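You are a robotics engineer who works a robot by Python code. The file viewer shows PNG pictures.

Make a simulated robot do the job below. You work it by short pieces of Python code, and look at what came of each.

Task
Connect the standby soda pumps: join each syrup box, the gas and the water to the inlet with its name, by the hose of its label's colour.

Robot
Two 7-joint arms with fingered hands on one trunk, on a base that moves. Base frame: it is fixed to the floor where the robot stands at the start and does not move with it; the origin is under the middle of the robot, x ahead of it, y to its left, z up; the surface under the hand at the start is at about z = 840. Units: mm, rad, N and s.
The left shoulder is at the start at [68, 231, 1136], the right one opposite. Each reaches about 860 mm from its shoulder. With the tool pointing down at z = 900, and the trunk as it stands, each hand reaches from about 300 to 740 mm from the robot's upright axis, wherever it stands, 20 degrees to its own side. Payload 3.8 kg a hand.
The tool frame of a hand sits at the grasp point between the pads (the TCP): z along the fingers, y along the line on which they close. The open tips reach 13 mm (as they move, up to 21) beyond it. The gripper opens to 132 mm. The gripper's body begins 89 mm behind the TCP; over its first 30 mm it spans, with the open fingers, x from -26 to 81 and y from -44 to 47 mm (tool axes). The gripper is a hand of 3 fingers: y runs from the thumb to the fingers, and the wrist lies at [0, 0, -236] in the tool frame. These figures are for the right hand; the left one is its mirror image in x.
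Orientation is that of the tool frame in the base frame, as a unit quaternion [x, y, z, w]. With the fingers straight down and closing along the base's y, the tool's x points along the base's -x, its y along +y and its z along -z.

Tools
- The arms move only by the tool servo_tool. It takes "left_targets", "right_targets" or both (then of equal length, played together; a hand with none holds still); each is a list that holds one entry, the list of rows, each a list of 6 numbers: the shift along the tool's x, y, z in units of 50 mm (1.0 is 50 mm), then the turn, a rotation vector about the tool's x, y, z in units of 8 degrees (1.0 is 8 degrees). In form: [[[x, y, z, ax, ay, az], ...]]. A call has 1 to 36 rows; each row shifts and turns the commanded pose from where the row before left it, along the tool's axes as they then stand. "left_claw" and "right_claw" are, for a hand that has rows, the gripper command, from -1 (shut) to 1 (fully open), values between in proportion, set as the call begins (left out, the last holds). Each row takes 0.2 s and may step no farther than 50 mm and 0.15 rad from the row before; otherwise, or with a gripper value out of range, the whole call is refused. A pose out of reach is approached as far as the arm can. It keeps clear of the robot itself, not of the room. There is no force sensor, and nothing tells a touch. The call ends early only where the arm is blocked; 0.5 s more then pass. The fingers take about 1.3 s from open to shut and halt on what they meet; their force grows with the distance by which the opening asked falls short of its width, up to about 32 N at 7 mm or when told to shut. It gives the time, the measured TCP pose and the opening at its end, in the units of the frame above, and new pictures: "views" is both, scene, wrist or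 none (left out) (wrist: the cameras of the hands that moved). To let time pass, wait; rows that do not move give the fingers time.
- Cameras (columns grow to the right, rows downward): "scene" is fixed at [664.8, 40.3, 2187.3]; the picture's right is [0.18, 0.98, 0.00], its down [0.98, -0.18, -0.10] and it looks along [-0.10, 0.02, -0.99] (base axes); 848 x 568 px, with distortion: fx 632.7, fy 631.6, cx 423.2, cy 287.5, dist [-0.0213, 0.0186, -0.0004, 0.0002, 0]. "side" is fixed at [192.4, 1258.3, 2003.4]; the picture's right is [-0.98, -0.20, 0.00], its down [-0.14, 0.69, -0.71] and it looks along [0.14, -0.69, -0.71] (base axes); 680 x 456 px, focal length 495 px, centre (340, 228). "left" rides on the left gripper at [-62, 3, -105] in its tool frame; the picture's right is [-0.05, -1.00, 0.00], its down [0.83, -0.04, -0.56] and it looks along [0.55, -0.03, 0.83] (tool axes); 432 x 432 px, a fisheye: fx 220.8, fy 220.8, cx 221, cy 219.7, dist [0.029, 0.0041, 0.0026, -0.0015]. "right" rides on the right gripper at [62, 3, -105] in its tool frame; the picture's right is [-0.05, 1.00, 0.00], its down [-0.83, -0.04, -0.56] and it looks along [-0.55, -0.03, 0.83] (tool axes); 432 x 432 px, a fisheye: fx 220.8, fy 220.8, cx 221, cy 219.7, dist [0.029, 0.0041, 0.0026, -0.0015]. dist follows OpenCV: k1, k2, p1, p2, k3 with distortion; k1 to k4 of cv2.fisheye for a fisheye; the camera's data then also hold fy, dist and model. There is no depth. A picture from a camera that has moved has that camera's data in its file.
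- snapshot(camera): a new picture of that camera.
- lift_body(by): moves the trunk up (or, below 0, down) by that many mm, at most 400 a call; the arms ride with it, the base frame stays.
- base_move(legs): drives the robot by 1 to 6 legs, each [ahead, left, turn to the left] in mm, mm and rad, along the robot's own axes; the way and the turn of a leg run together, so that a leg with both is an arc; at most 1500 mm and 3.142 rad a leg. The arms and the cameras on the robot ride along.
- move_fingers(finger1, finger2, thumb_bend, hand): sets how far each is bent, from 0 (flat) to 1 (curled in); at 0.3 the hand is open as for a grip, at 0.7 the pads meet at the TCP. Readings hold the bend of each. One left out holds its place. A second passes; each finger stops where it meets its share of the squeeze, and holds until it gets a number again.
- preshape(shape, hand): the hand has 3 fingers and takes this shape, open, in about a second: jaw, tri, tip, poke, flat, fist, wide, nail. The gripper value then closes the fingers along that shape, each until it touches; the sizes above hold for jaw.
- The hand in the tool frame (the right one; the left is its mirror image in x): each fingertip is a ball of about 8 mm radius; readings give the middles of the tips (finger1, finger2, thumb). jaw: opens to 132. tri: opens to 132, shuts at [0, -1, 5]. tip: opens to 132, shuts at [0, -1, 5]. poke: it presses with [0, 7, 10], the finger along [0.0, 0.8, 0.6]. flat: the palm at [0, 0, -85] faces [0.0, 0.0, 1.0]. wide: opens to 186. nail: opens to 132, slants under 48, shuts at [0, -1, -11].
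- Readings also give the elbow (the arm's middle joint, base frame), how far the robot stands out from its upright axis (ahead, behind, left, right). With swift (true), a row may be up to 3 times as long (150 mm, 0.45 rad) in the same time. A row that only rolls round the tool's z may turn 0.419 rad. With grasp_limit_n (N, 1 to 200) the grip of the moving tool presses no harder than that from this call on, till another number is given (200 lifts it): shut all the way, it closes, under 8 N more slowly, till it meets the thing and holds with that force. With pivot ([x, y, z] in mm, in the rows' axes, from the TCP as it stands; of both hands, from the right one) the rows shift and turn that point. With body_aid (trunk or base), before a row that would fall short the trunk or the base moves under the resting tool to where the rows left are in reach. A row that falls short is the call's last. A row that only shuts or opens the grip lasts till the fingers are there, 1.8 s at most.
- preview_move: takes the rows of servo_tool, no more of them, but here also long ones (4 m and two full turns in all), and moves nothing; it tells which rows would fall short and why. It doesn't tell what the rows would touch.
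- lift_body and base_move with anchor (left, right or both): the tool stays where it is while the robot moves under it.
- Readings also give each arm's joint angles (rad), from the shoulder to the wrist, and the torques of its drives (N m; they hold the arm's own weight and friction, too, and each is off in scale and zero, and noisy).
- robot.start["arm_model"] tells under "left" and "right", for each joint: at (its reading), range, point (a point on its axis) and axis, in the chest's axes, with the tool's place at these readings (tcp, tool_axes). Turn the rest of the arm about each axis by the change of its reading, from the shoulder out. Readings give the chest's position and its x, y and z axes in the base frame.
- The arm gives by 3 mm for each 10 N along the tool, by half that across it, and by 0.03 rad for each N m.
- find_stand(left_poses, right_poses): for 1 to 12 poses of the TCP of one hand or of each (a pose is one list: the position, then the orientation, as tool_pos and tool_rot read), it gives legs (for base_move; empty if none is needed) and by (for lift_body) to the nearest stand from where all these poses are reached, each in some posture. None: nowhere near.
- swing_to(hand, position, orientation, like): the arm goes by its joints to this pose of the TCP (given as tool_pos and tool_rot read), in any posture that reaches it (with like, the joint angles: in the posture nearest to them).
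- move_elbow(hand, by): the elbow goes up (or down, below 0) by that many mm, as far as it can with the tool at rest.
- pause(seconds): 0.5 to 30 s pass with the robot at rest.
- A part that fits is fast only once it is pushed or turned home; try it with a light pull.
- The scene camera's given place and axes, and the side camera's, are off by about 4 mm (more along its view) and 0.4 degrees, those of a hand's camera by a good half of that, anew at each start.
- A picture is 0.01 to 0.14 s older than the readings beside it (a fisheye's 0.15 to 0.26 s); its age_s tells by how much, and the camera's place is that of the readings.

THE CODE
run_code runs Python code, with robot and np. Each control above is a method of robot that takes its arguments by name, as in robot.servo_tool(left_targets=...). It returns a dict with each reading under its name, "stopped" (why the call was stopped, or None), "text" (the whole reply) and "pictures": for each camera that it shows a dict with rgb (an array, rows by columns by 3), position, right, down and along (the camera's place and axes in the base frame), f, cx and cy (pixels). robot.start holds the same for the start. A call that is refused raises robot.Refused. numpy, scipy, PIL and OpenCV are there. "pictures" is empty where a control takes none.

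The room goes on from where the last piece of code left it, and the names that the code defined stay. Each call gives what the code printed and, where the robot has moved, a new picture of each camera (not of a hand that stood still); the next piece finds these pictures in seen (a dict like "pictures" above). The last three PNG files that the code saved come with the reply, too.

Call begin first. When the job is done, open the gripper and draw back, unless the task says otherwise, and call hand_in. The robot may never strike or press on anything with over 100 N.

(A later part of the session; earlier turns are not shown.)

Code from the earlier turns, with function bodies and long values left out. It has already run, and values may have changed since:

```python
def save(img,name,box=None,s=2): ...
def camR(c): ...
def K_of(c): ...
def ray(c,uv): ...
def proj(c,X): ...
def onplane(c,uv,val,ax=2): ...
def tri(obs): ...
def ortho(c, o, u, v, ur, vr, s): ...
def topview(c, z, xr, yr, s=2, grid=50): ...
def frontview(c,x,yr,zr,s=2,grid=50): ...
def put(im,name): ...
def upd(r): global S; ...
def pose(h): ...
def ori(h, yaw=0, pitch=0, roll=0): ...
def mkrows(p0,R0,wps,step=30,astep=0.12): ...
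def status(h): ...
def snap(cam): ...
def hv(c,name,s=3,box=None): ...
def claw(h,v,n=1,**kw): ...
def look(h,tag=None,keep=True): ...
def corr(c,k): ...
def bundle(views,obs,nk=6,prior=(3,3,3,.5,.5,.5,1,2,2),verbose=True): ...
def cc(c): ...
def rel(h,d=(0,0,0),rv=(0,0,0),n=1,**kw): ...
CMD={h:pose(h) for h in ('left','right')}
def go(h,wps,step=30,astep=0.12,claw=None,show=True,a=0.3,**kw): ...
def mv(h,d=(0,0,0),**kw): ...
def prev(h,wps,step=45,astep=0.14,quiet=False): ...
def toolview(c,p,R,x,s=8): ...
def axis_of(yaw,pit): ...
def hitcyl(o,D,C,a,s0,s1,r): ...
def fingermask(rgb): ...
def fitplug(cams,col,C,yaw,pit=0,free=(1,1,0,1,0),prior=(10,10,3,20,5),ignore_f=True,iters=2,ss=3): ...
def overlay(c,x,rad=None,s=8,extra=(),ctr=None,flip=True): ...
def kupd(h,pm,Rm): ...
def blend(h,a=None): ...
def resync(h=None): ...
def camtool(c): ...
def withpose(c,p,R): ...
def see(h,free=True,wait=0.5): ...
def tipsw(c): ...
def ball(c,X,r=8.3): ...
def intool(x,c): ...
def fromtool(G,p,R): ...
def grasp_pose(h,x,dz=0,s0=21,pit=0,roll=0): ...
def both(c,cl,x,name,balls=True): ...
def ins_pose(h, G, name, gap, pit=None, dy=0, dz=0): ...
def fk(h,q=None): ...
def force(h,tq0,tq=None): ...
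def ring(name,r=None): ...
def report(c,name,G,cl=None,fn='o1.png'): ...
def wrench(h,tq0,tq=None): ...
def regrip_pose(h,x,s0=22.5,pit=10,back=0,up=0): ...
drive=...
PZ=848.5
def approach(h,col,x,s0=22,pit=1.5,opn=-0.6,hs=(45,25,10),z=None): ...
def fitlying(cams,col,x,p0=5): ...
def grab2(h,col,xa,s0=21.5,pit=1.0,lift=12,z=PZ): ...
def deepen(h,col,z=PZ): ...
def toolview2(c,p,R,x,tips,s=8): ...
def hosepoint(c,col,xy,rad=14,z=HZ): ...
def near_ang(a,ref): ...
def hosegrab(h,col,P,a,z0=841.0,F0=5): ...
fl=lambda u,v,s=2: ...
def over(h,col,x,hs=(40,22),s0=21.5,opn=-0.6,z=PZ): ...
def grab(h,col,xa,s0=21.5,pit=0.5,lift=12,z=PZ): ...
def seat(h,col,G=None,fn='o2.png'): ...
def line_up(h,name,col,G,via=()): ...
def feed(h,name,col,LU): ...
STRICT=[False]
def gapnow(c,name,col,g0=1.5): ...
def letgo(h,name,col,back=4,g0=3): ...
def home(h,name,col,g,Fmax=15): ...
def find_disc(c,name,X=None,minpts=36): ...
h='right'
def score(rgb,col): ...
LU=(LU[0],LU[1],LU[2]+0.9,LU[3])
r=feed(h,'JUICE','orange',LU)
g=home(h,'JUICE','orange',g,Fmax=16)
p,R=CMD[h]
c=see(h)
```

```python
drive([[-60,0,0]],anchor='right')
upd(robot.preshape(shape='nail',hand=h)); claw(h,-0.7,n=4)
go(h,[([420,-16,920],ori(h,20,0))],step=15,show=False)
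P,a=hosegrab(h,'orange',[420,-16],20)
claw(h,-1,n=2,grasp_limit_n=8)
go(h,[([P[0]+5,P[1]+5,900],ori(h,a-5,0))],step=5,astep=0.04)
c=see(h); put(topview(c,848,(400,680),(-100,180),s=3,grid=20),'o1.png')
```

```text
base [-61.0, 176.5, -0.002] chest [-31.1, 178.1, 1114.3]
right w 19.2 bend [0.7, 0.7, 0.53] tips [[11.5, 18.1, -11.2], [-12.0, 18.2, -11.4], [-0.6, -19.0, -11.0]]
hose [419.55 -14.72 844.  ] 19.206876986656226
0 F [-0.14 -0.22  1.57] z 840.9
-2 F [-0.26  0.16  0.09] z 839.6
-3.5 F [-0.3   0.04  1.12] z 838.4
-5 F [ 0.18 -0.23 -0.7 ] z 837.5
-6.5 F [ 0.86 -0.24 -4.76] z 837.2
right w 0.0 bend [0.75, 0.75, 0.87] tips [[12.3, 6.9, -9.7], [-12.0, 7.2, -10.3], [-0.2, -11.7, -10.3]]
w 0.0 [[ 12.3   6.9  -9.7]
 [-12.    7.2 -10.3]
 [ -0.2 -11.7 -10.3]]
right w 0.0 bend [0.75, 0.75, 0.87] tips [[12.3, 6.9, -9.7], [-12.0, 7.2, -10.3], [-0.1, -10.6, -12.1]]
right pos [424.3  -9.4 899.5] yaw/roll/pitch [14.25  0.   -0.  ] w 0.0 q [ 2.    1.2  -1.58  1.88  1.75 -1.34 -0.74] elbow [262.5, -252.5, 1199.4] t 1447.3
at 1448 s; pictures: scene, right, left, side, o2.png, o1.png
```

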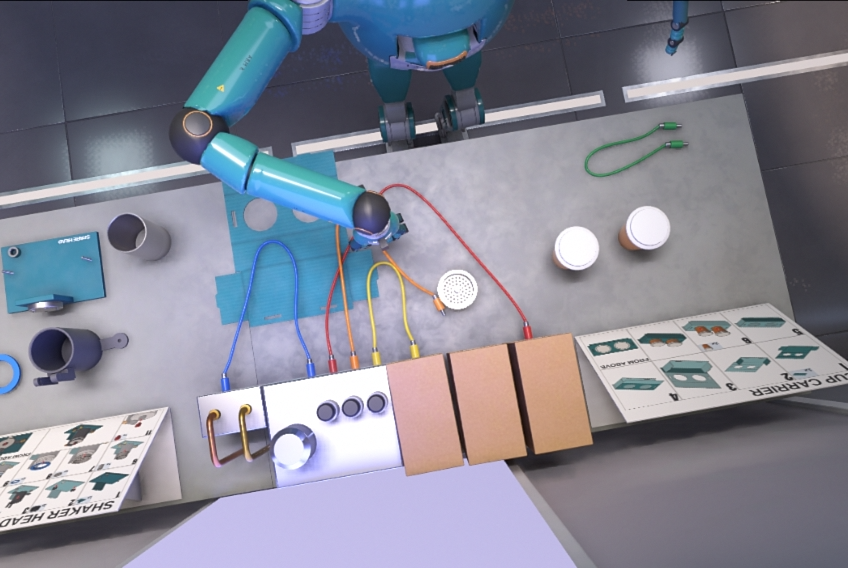

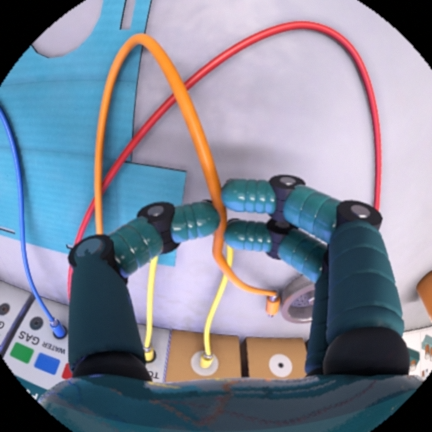

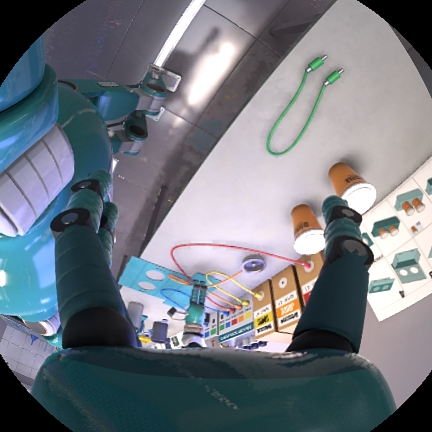

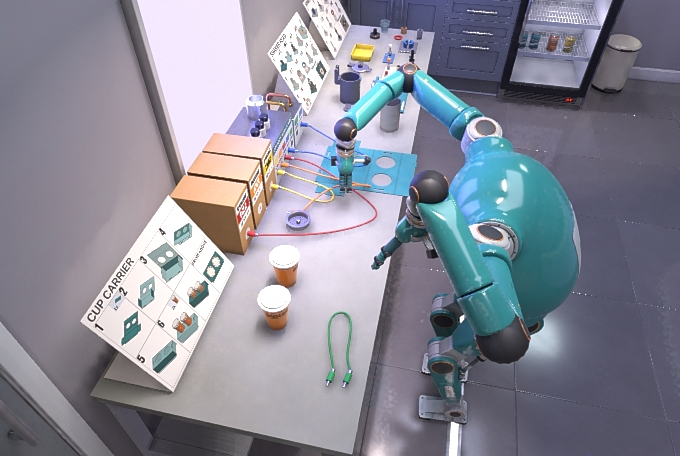

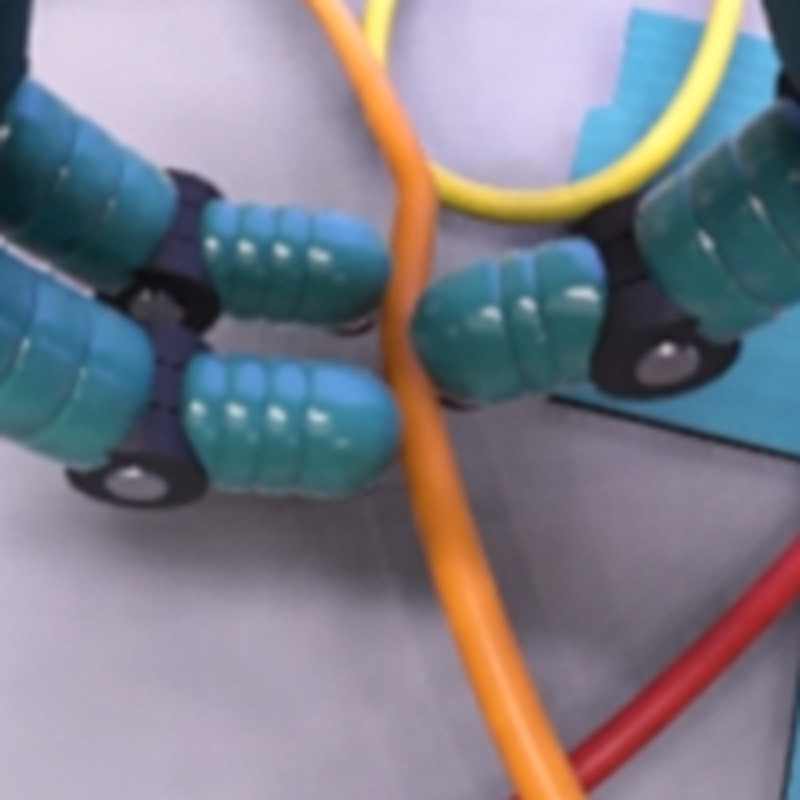

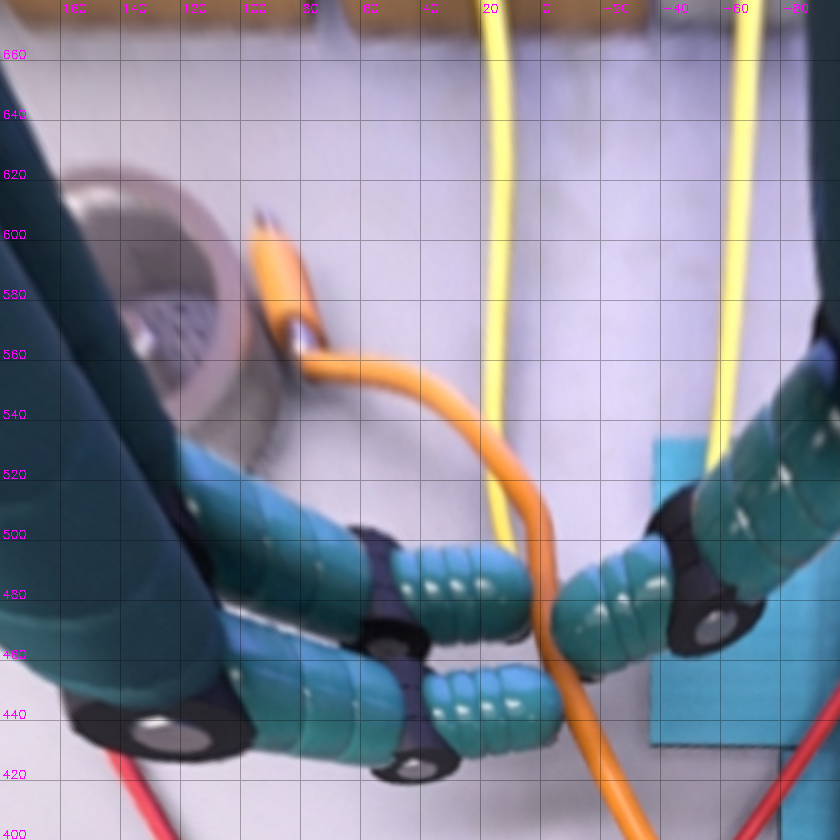

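```python
go(h,[([420,-5,915],ori(h,0,0)),([424,15,915],ori(h,-12,0))],step=4,astep=0.04)
c=see(h); cs=snap('scene')
put(topview(cs,850,(300,700),(-150,200),s=2.5,grid=50),'o1.png')
```

```text
right pos [424.8  15.9 915.7] yaw/roll/pitch [-12.06   0.    -0.  ] w 0.0 q [ 2.08  1.15 -1.61  1.87  1.8  -1.35 -0.24] elbow [271.5, -234.4, 1206.9] t 1450.8
at 1451 s; pictures: scene, right, side, o1.png
```

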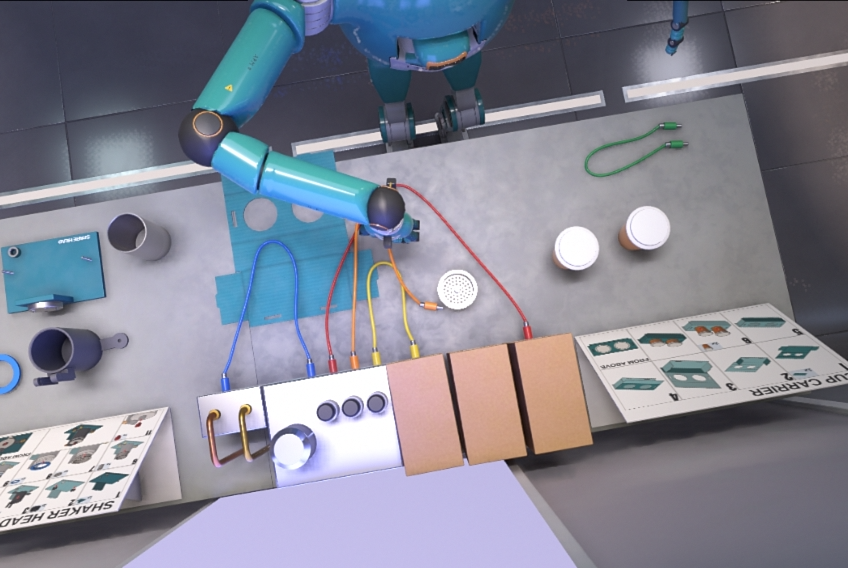

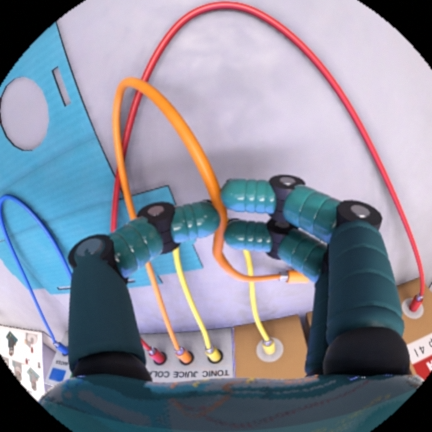

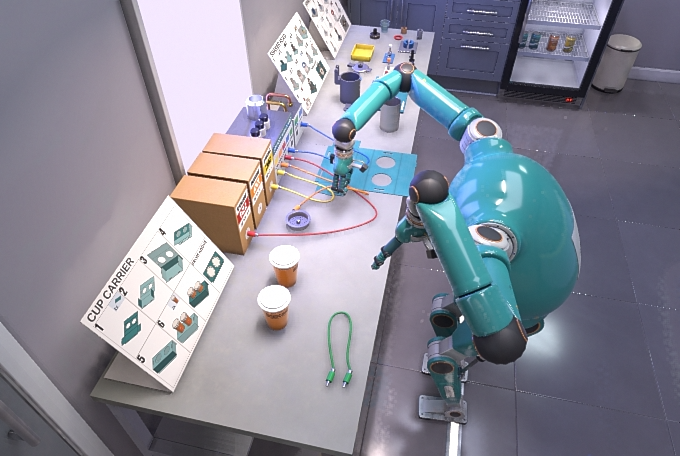

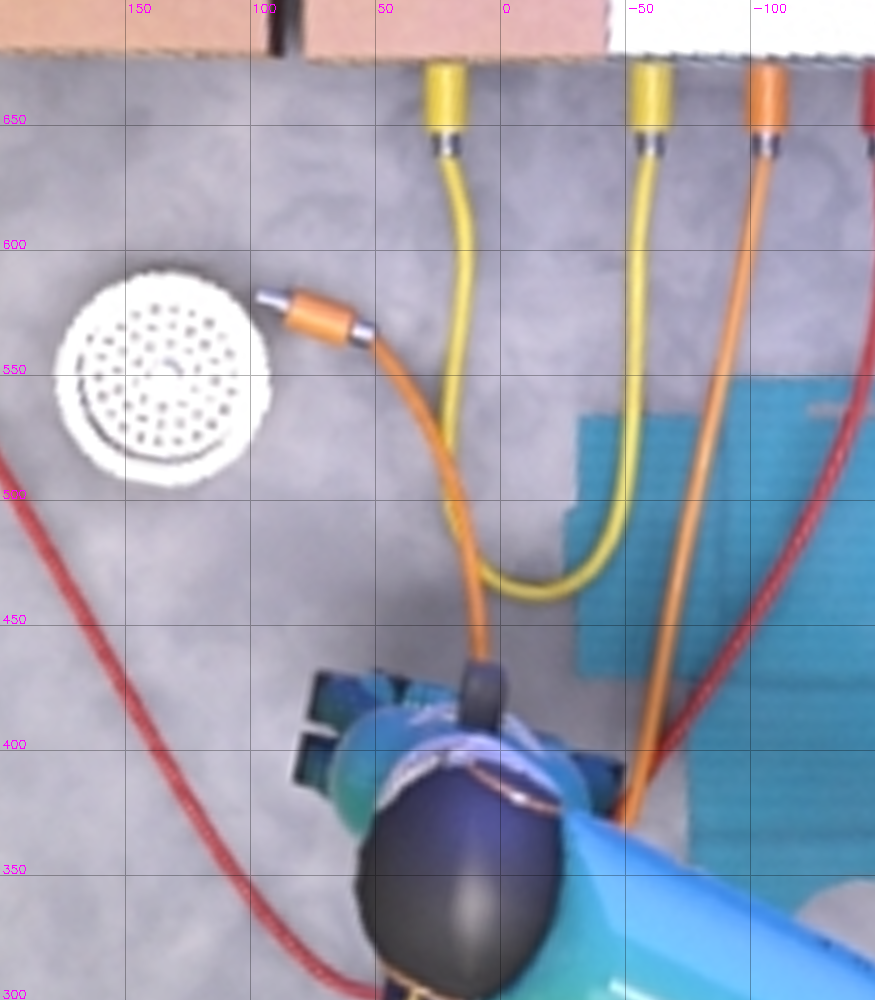

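```python
go(h,[([432,16,885],ori(h,-14,0)),([438,18,858],ori(h,-14,0))],step=4,astep=0.04)
c=see(h); cs=snap('scene')
put(topview(cs,850,(300,700),(-150,200),s=2.5,grid=50),'o1.png')
```

```text
right pos [437.2  17.5 855.7] yaw/roll/pitch [-14.02   0.1   -0.13] w 0.0 q [ 2.    1.08 -1.68  1.8   1.72 -1.24 -0.22] elbow [285.0, -224.0, 1185.7] t 1454.9
at 1455 s; pictures: scene, right, side, o1.png
```

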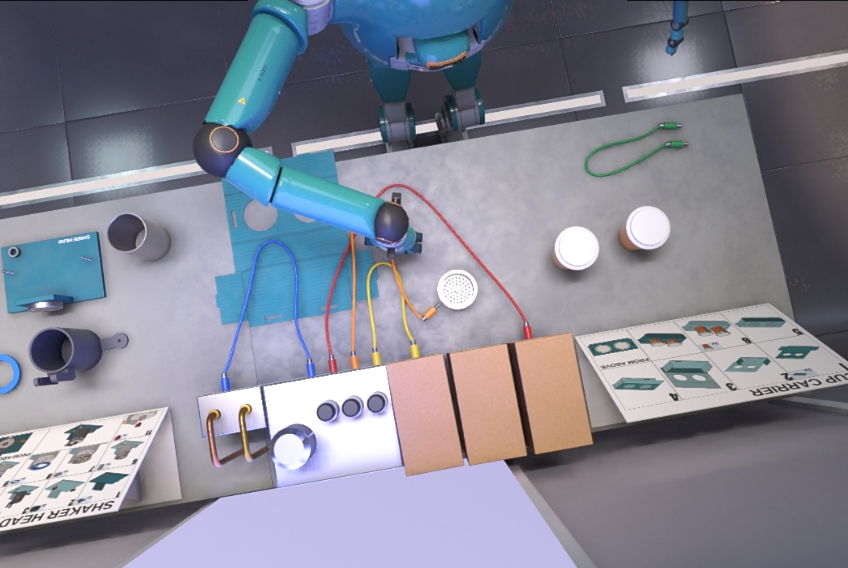

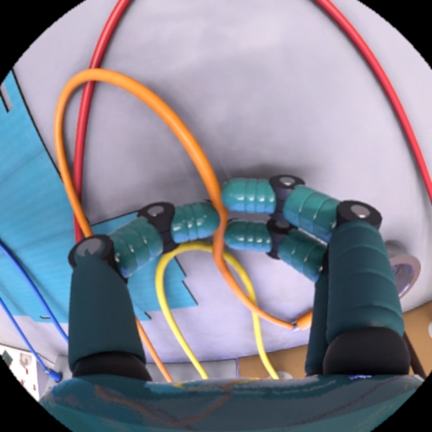

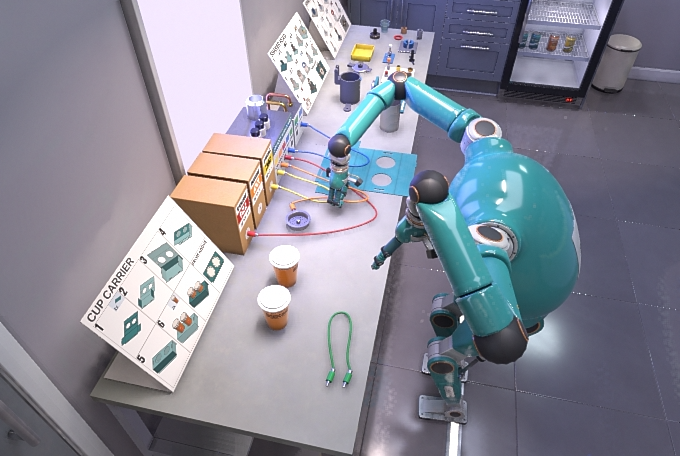

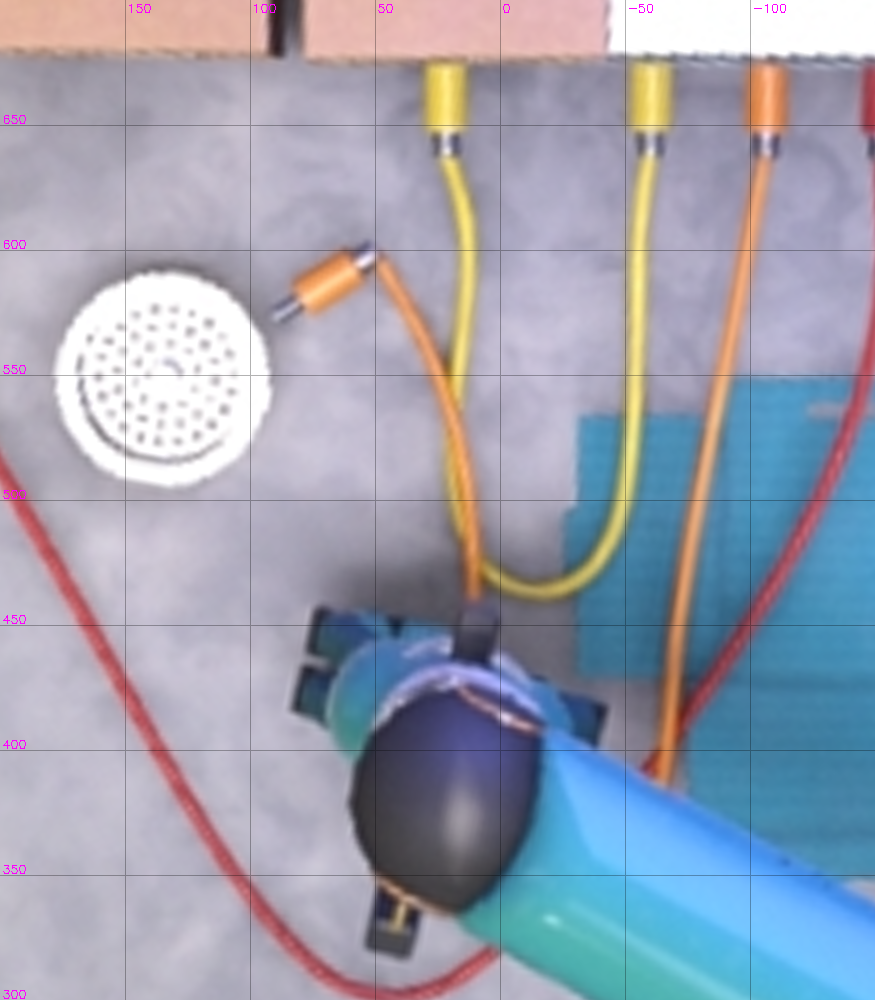

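```python
R=ori(h,-17,0)
wp=[([445,30,940],R),([480,42,1040],R)]
if prev(h,wp): go(h,wp,step=6,astep=0.04)
c=see(h,wait=2); cs=snap('scene'); cl=snap('left'); print(c['tips'])
put(topview(cs,880,(300,700),(-150,200),s=2.5,grid=50),'o1.png')
save(cl['rgb'],'o2.png',box=(140,230,320,360),s=6)
```

```text
5 rows: every row is in reach
right pos [ 481.2   42.4 1038.7] yaw/roll/pitch [-17.02   0.11  -0.02] w 0.0 q [ 2.23  1.   -1.51  1.47  1.95 -1.61 -0.33] elbow [287.7, -184.9, 1251.3] t 1462.4
[[ 12.    7.4 -10.8]
 [-12.    7.2 -10.3]
 [  0.9  -9.9 -12.1]]
at 1465 s; pictures: scene, right, side, o1.png, o2.png
```

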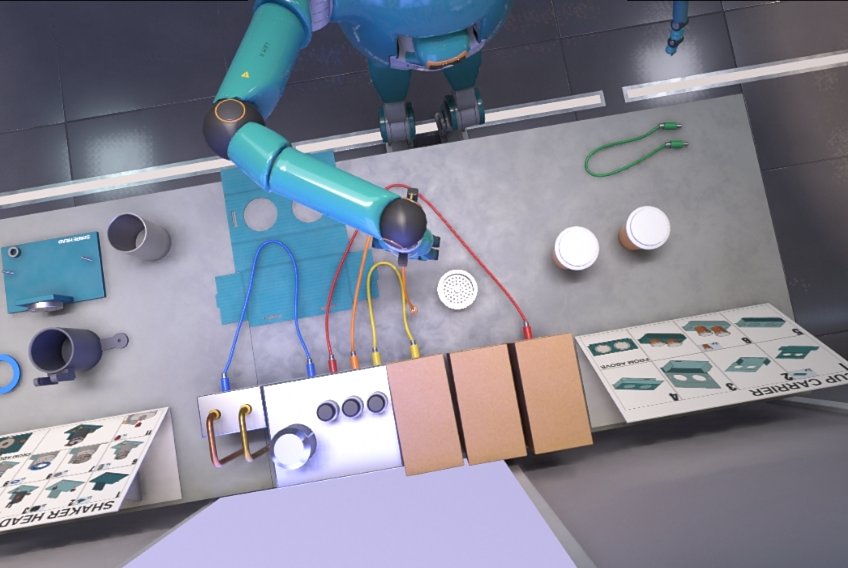

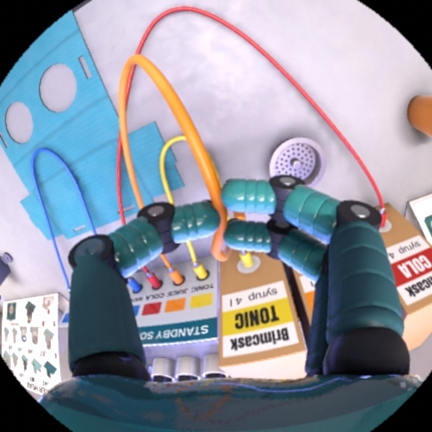

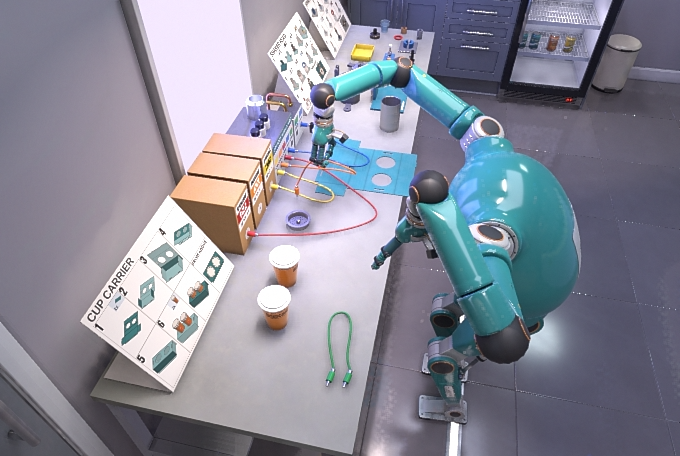

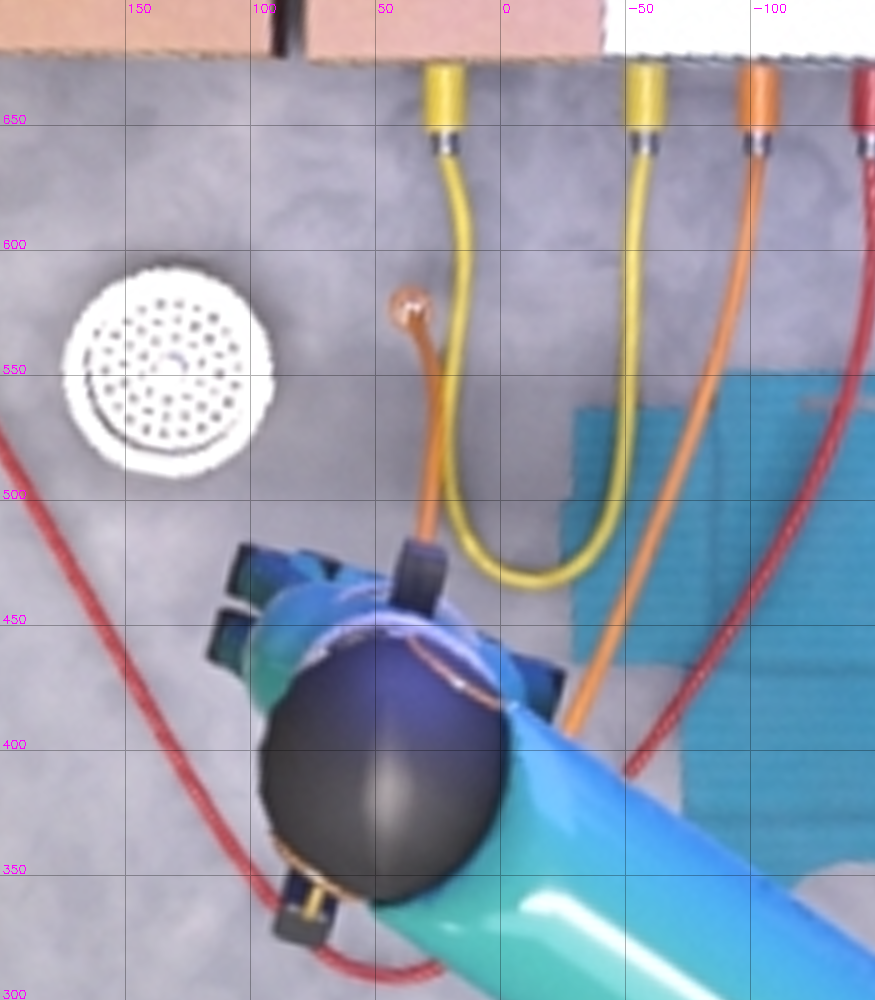

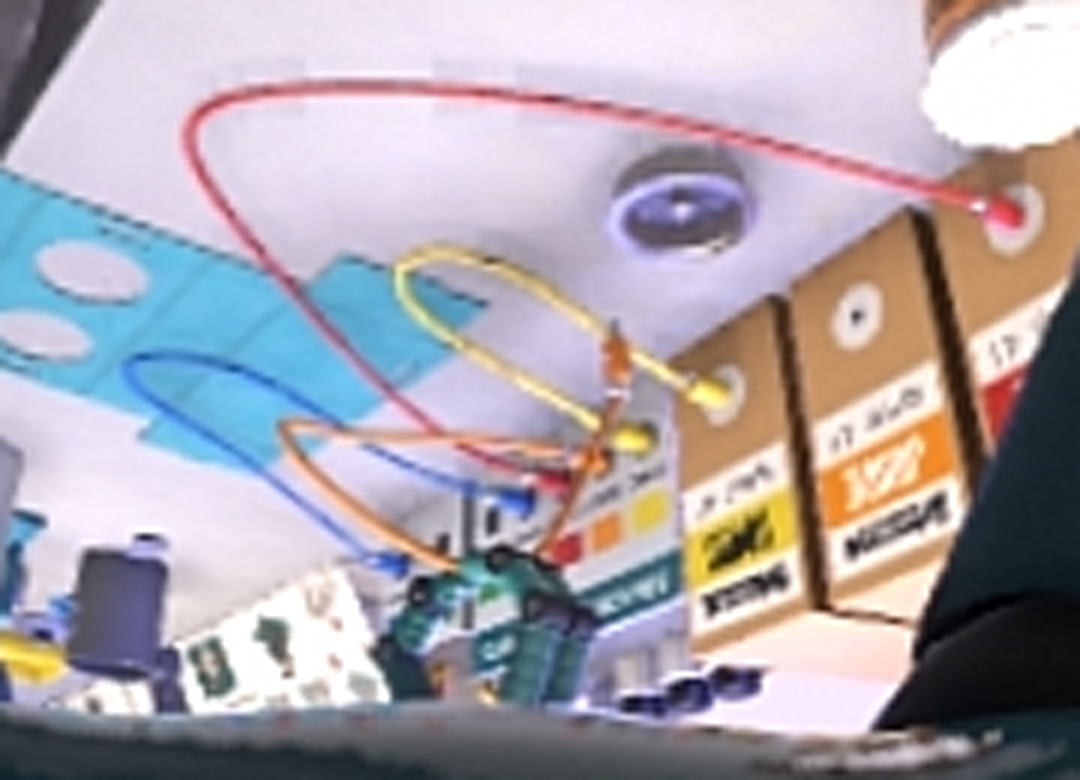

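```python
wp=[([535,70,1035],R)]
if prev(h,wp): go(h,wp,step=5,show=False)
upd(robot.pause(seconds=2))
wp=[([535,70,1008],R),([522,68,995],R),([500,65,982],R),([478,62,965],R),([445,56,925],R)]
if prev(h,wp): go(h,wp,step=4)
c=see(h); cs=snap('scene')
put(topview(cs,850,(300,700),(-150,200),s=2.5,grid=50),'o1.png')
```

```text
2 rows: every row is in reach
6 rows: every row is in reach
right pos [445.4  56.5 925.2] yaw/roll/pitch [-17.02   0.11  -0.02] w 0.0 q [ 2.11  1.01 -1.61  1.73  1.83 -1.37 -0.15] elbow [294.0, -193.3, 1212.6] t 1479.9
at 1480 s; pictures: scene, right, side, o1.png
```

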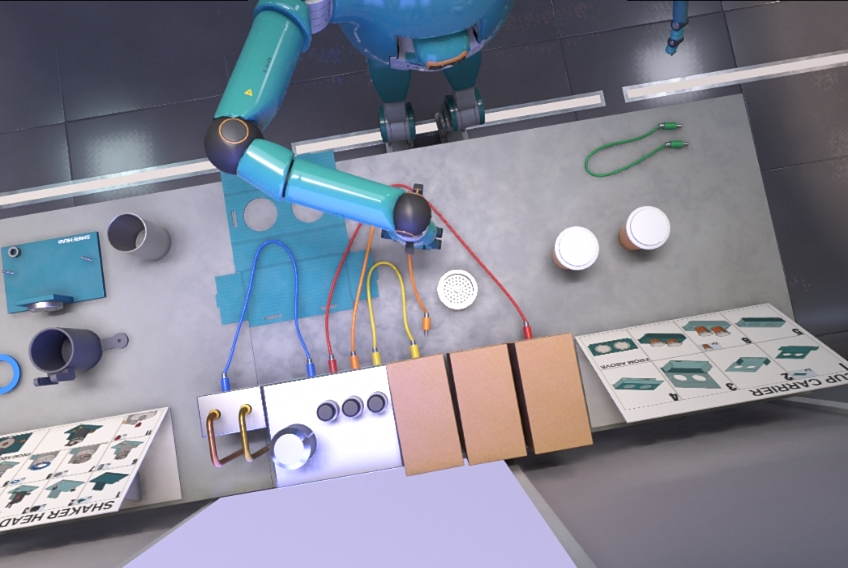

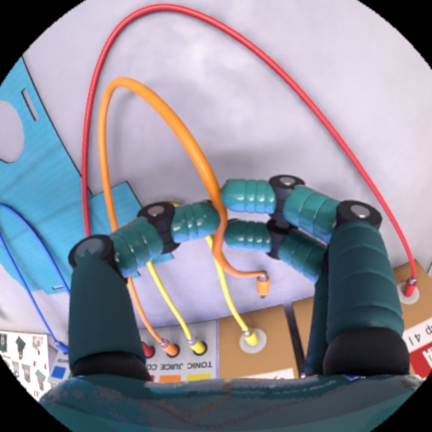

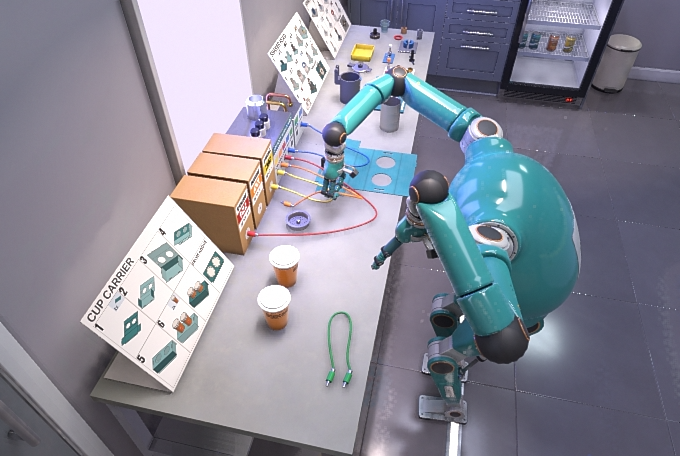

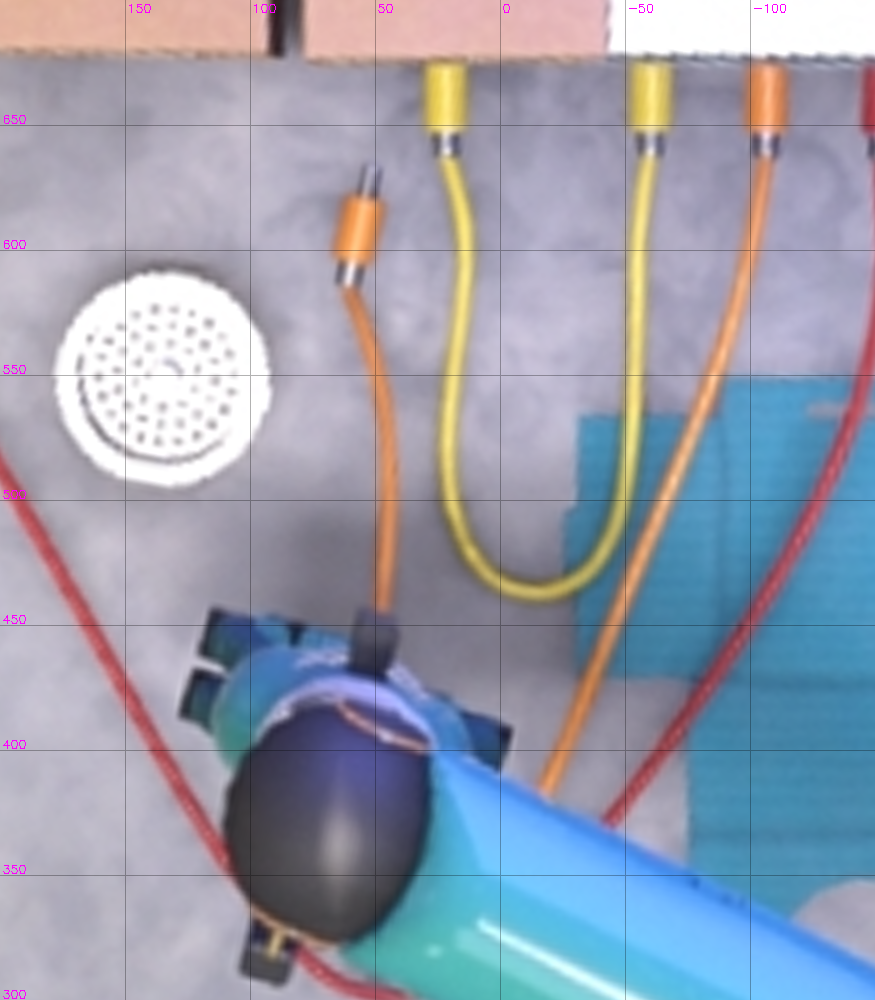

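```python
go(h,[([428,55,885],ori(h,-14,0)),([420,52,843],ori(h,-12,0))],step=4,astep=0.04,show=False)
claw(h,-0.66,n=4); mv(h,(0,0,20),step=6,show=False); mv(h,(10,0,70),step=15,show=False)
upd(robot.preshape(shape='jaw',hand=h)); claw(h,-0.65,n=3)
drive([[60,20,0]])
go(h,[([585,62,925],ori(h,0,0))],step=15)
c=see(h); cs=snap('scene')
put(topview(c,PZ,(480,680),(-50,200),s=4,grid=10),'o1.png')
```

```text
right w 23.3 bend [0.69, 0.69, 0.53] tips [[12.1, 19.2, -10.4], [-12.4, 19.8, -11.3], [-0.1, -21.0, -11.6]]
right w 23.1 bend [0.63, 0.63, 0.62] tips [[12.2, 19.7, 5.5], [-12.6, 18.8, 5.2], [0.1, -20.9, 3.3]]
base [1.3, 196.6, -0.001] chest [28.3, 198.1, 1114.0]
right pos [584.9  59.6 925. ] yaw/roll/pitch [0.   0.11 0.23] w 23.2 q [ 2.06  0.89 -1.58  1.35  1.84 -1.43 -0.7 ] elbow [370.1, -145.8, 1191.6] t 1496.8
at 1497 s; pictures: scene, right, left, side, o1.png
```

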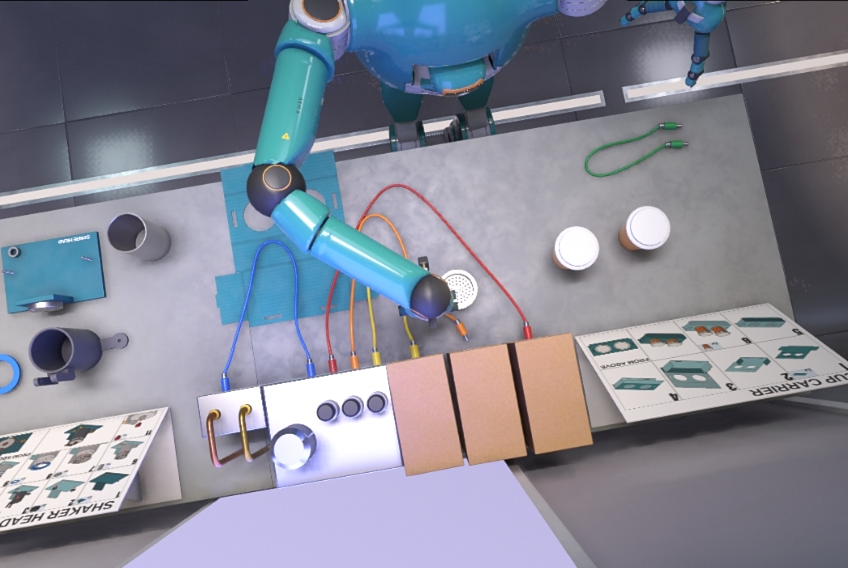

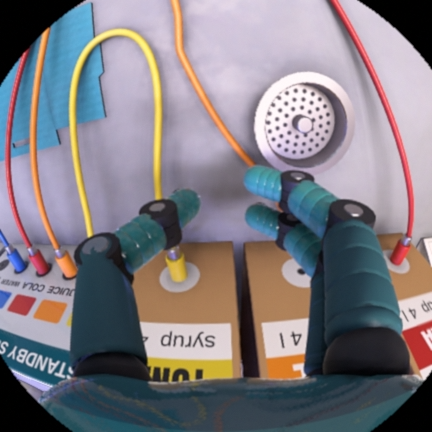

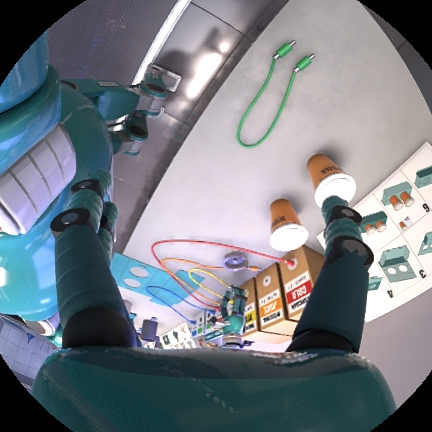

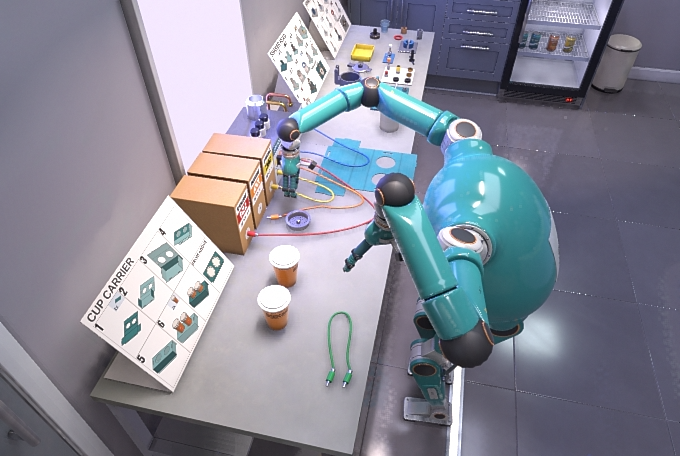

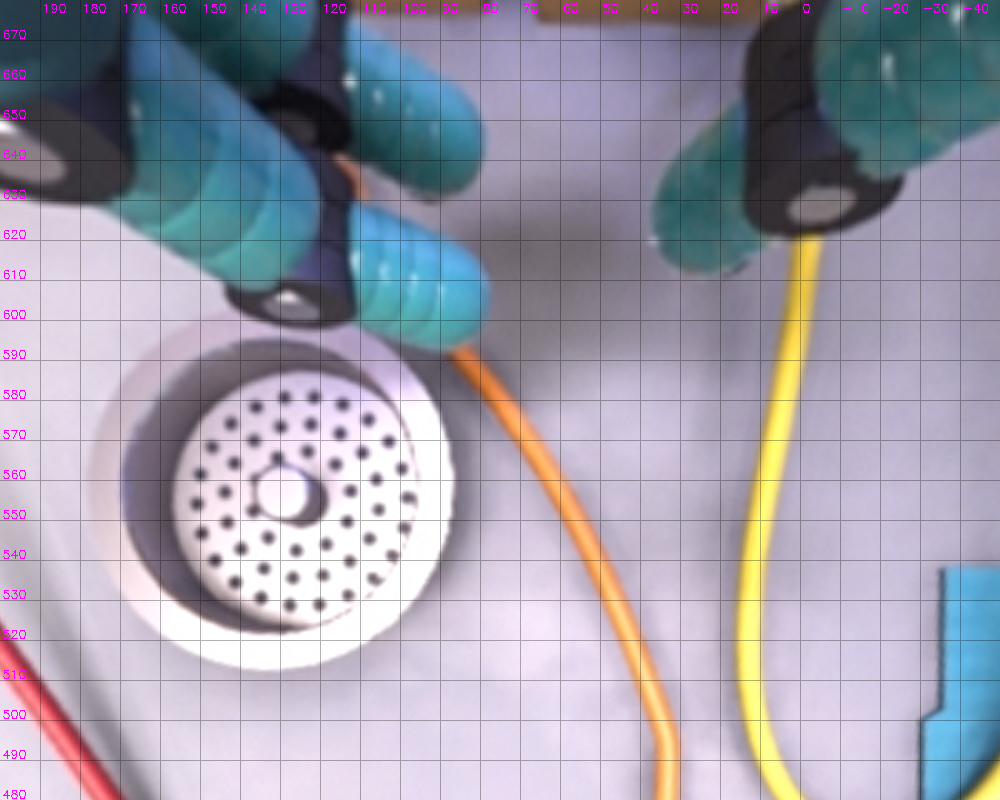

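```python
go(h,[([610,112,915],ori(h,18,0))],step=12,show=False)
c=see(h); put(topview(c,PZ,(560,690),(50,200),s=6,grid=10),'o1.png')
STRICT[0]=False
xL=fitplug([c],'orange',[635,120,PZ],20,0); print(xL)
put(overlay(c,xL,ctr=xL[:3]),'o2.png')
```

```text
[640.86 120.07 848.5   17.95   0.  ]
at 1499 s; pictures: scene, right, side, o1.png, o2.png
```

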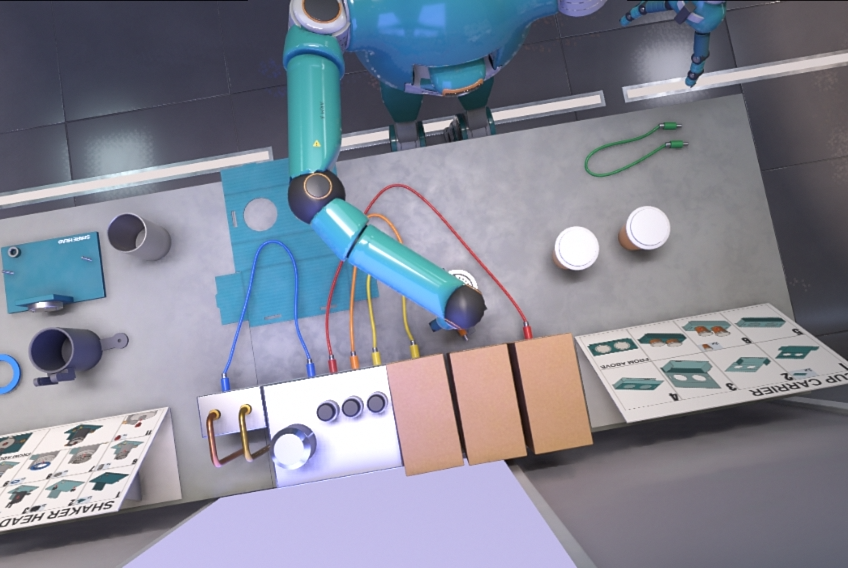

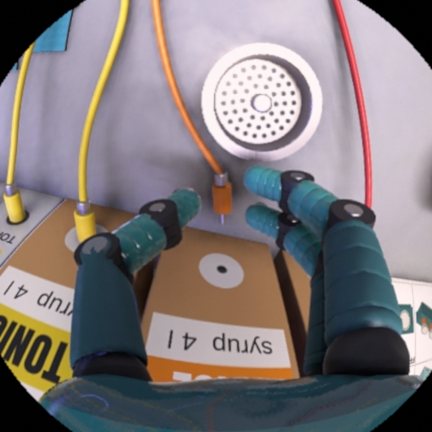

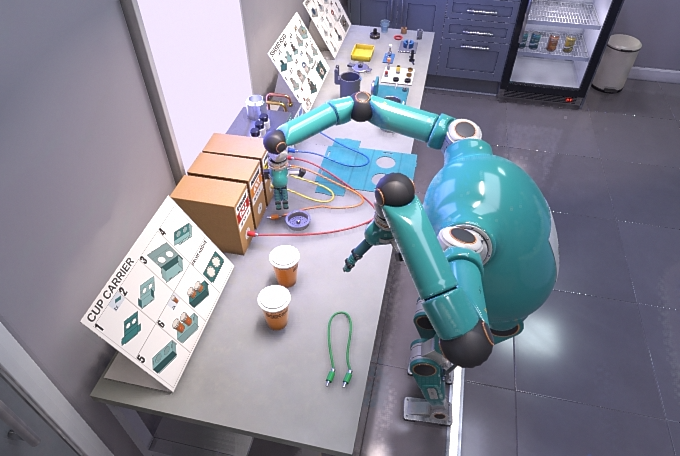

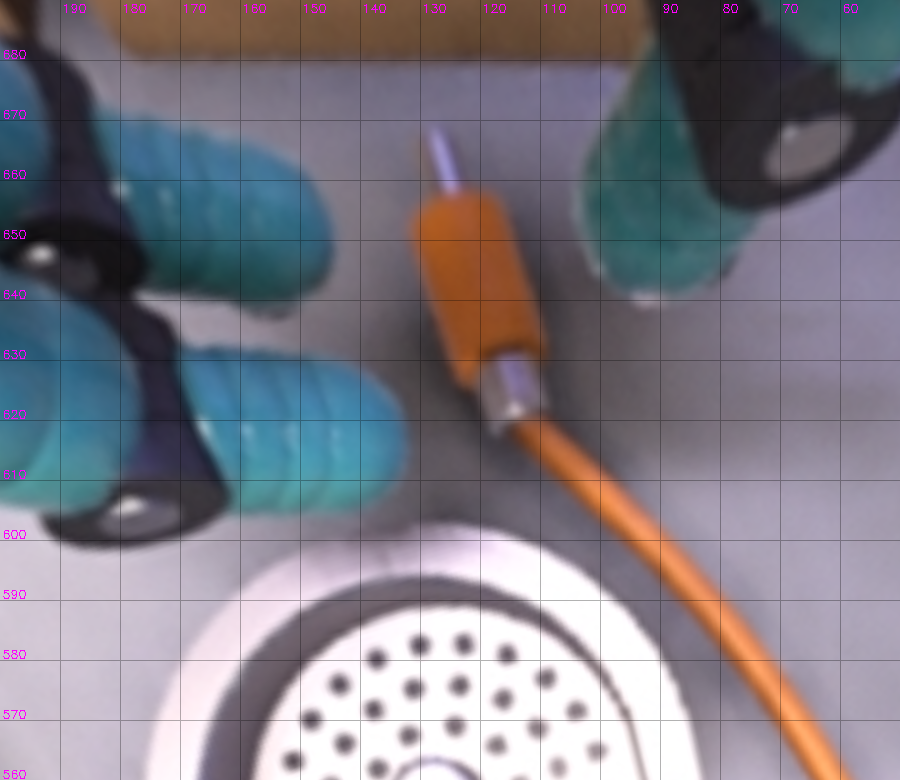

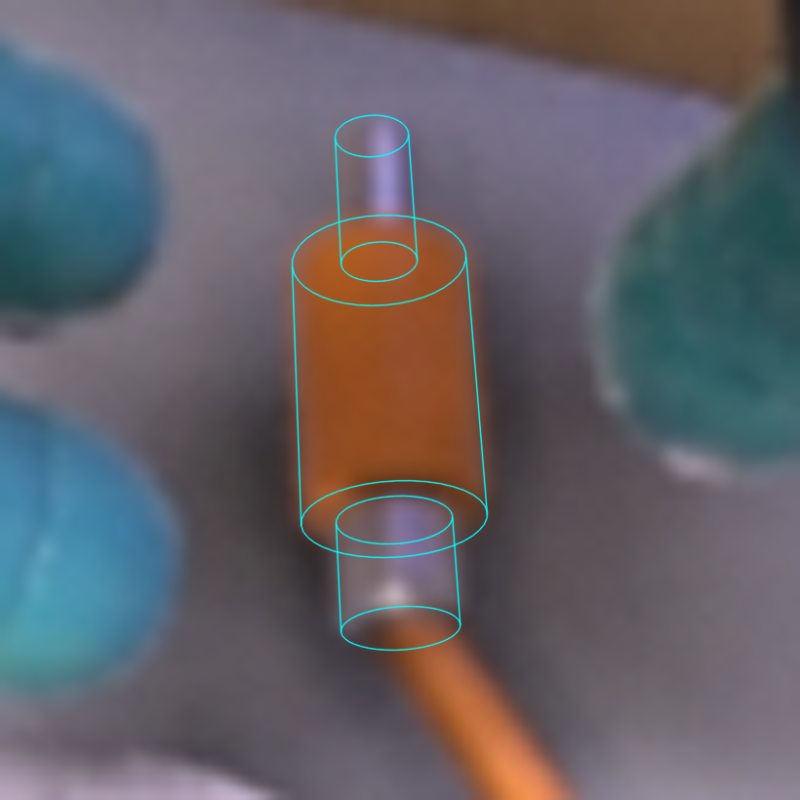

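```python
wp=[([600,125,915],ori(h,95,15))]
if prev(h,wp):
    go(h,wp,step=15,show=False); c1=see(h)
    x1=fitplug([c1],'orange',xL[:3],xL[3],0); print(x1)
    x1=fitplug([c1],'orange',x1[:3],xL[3],0,free=(1,1,0,0,1),prior=(10,10,5,20,15)); print(x1)
    put(overlay(c1,x1,ctr=x1[:3]),'o3.png')
    go(h,[([612,112,915],ori(h,18,0))],step=12,show=False)
    xa=over(h,'orange',xL,opn=-0.66)
```

```text
10 rows: every row is in reach
[639.74 121.23 848.5   17.93   0.  ]
[639.83 121.27 848.5   17.95   1.75]
40 [639.94 121.07 849.63  16.99   3.71]
22 [640.22 120.84 849.41  16.94   4.22]
at 1508 s; pictures: scene, right, side, o3.png, o1.png
```

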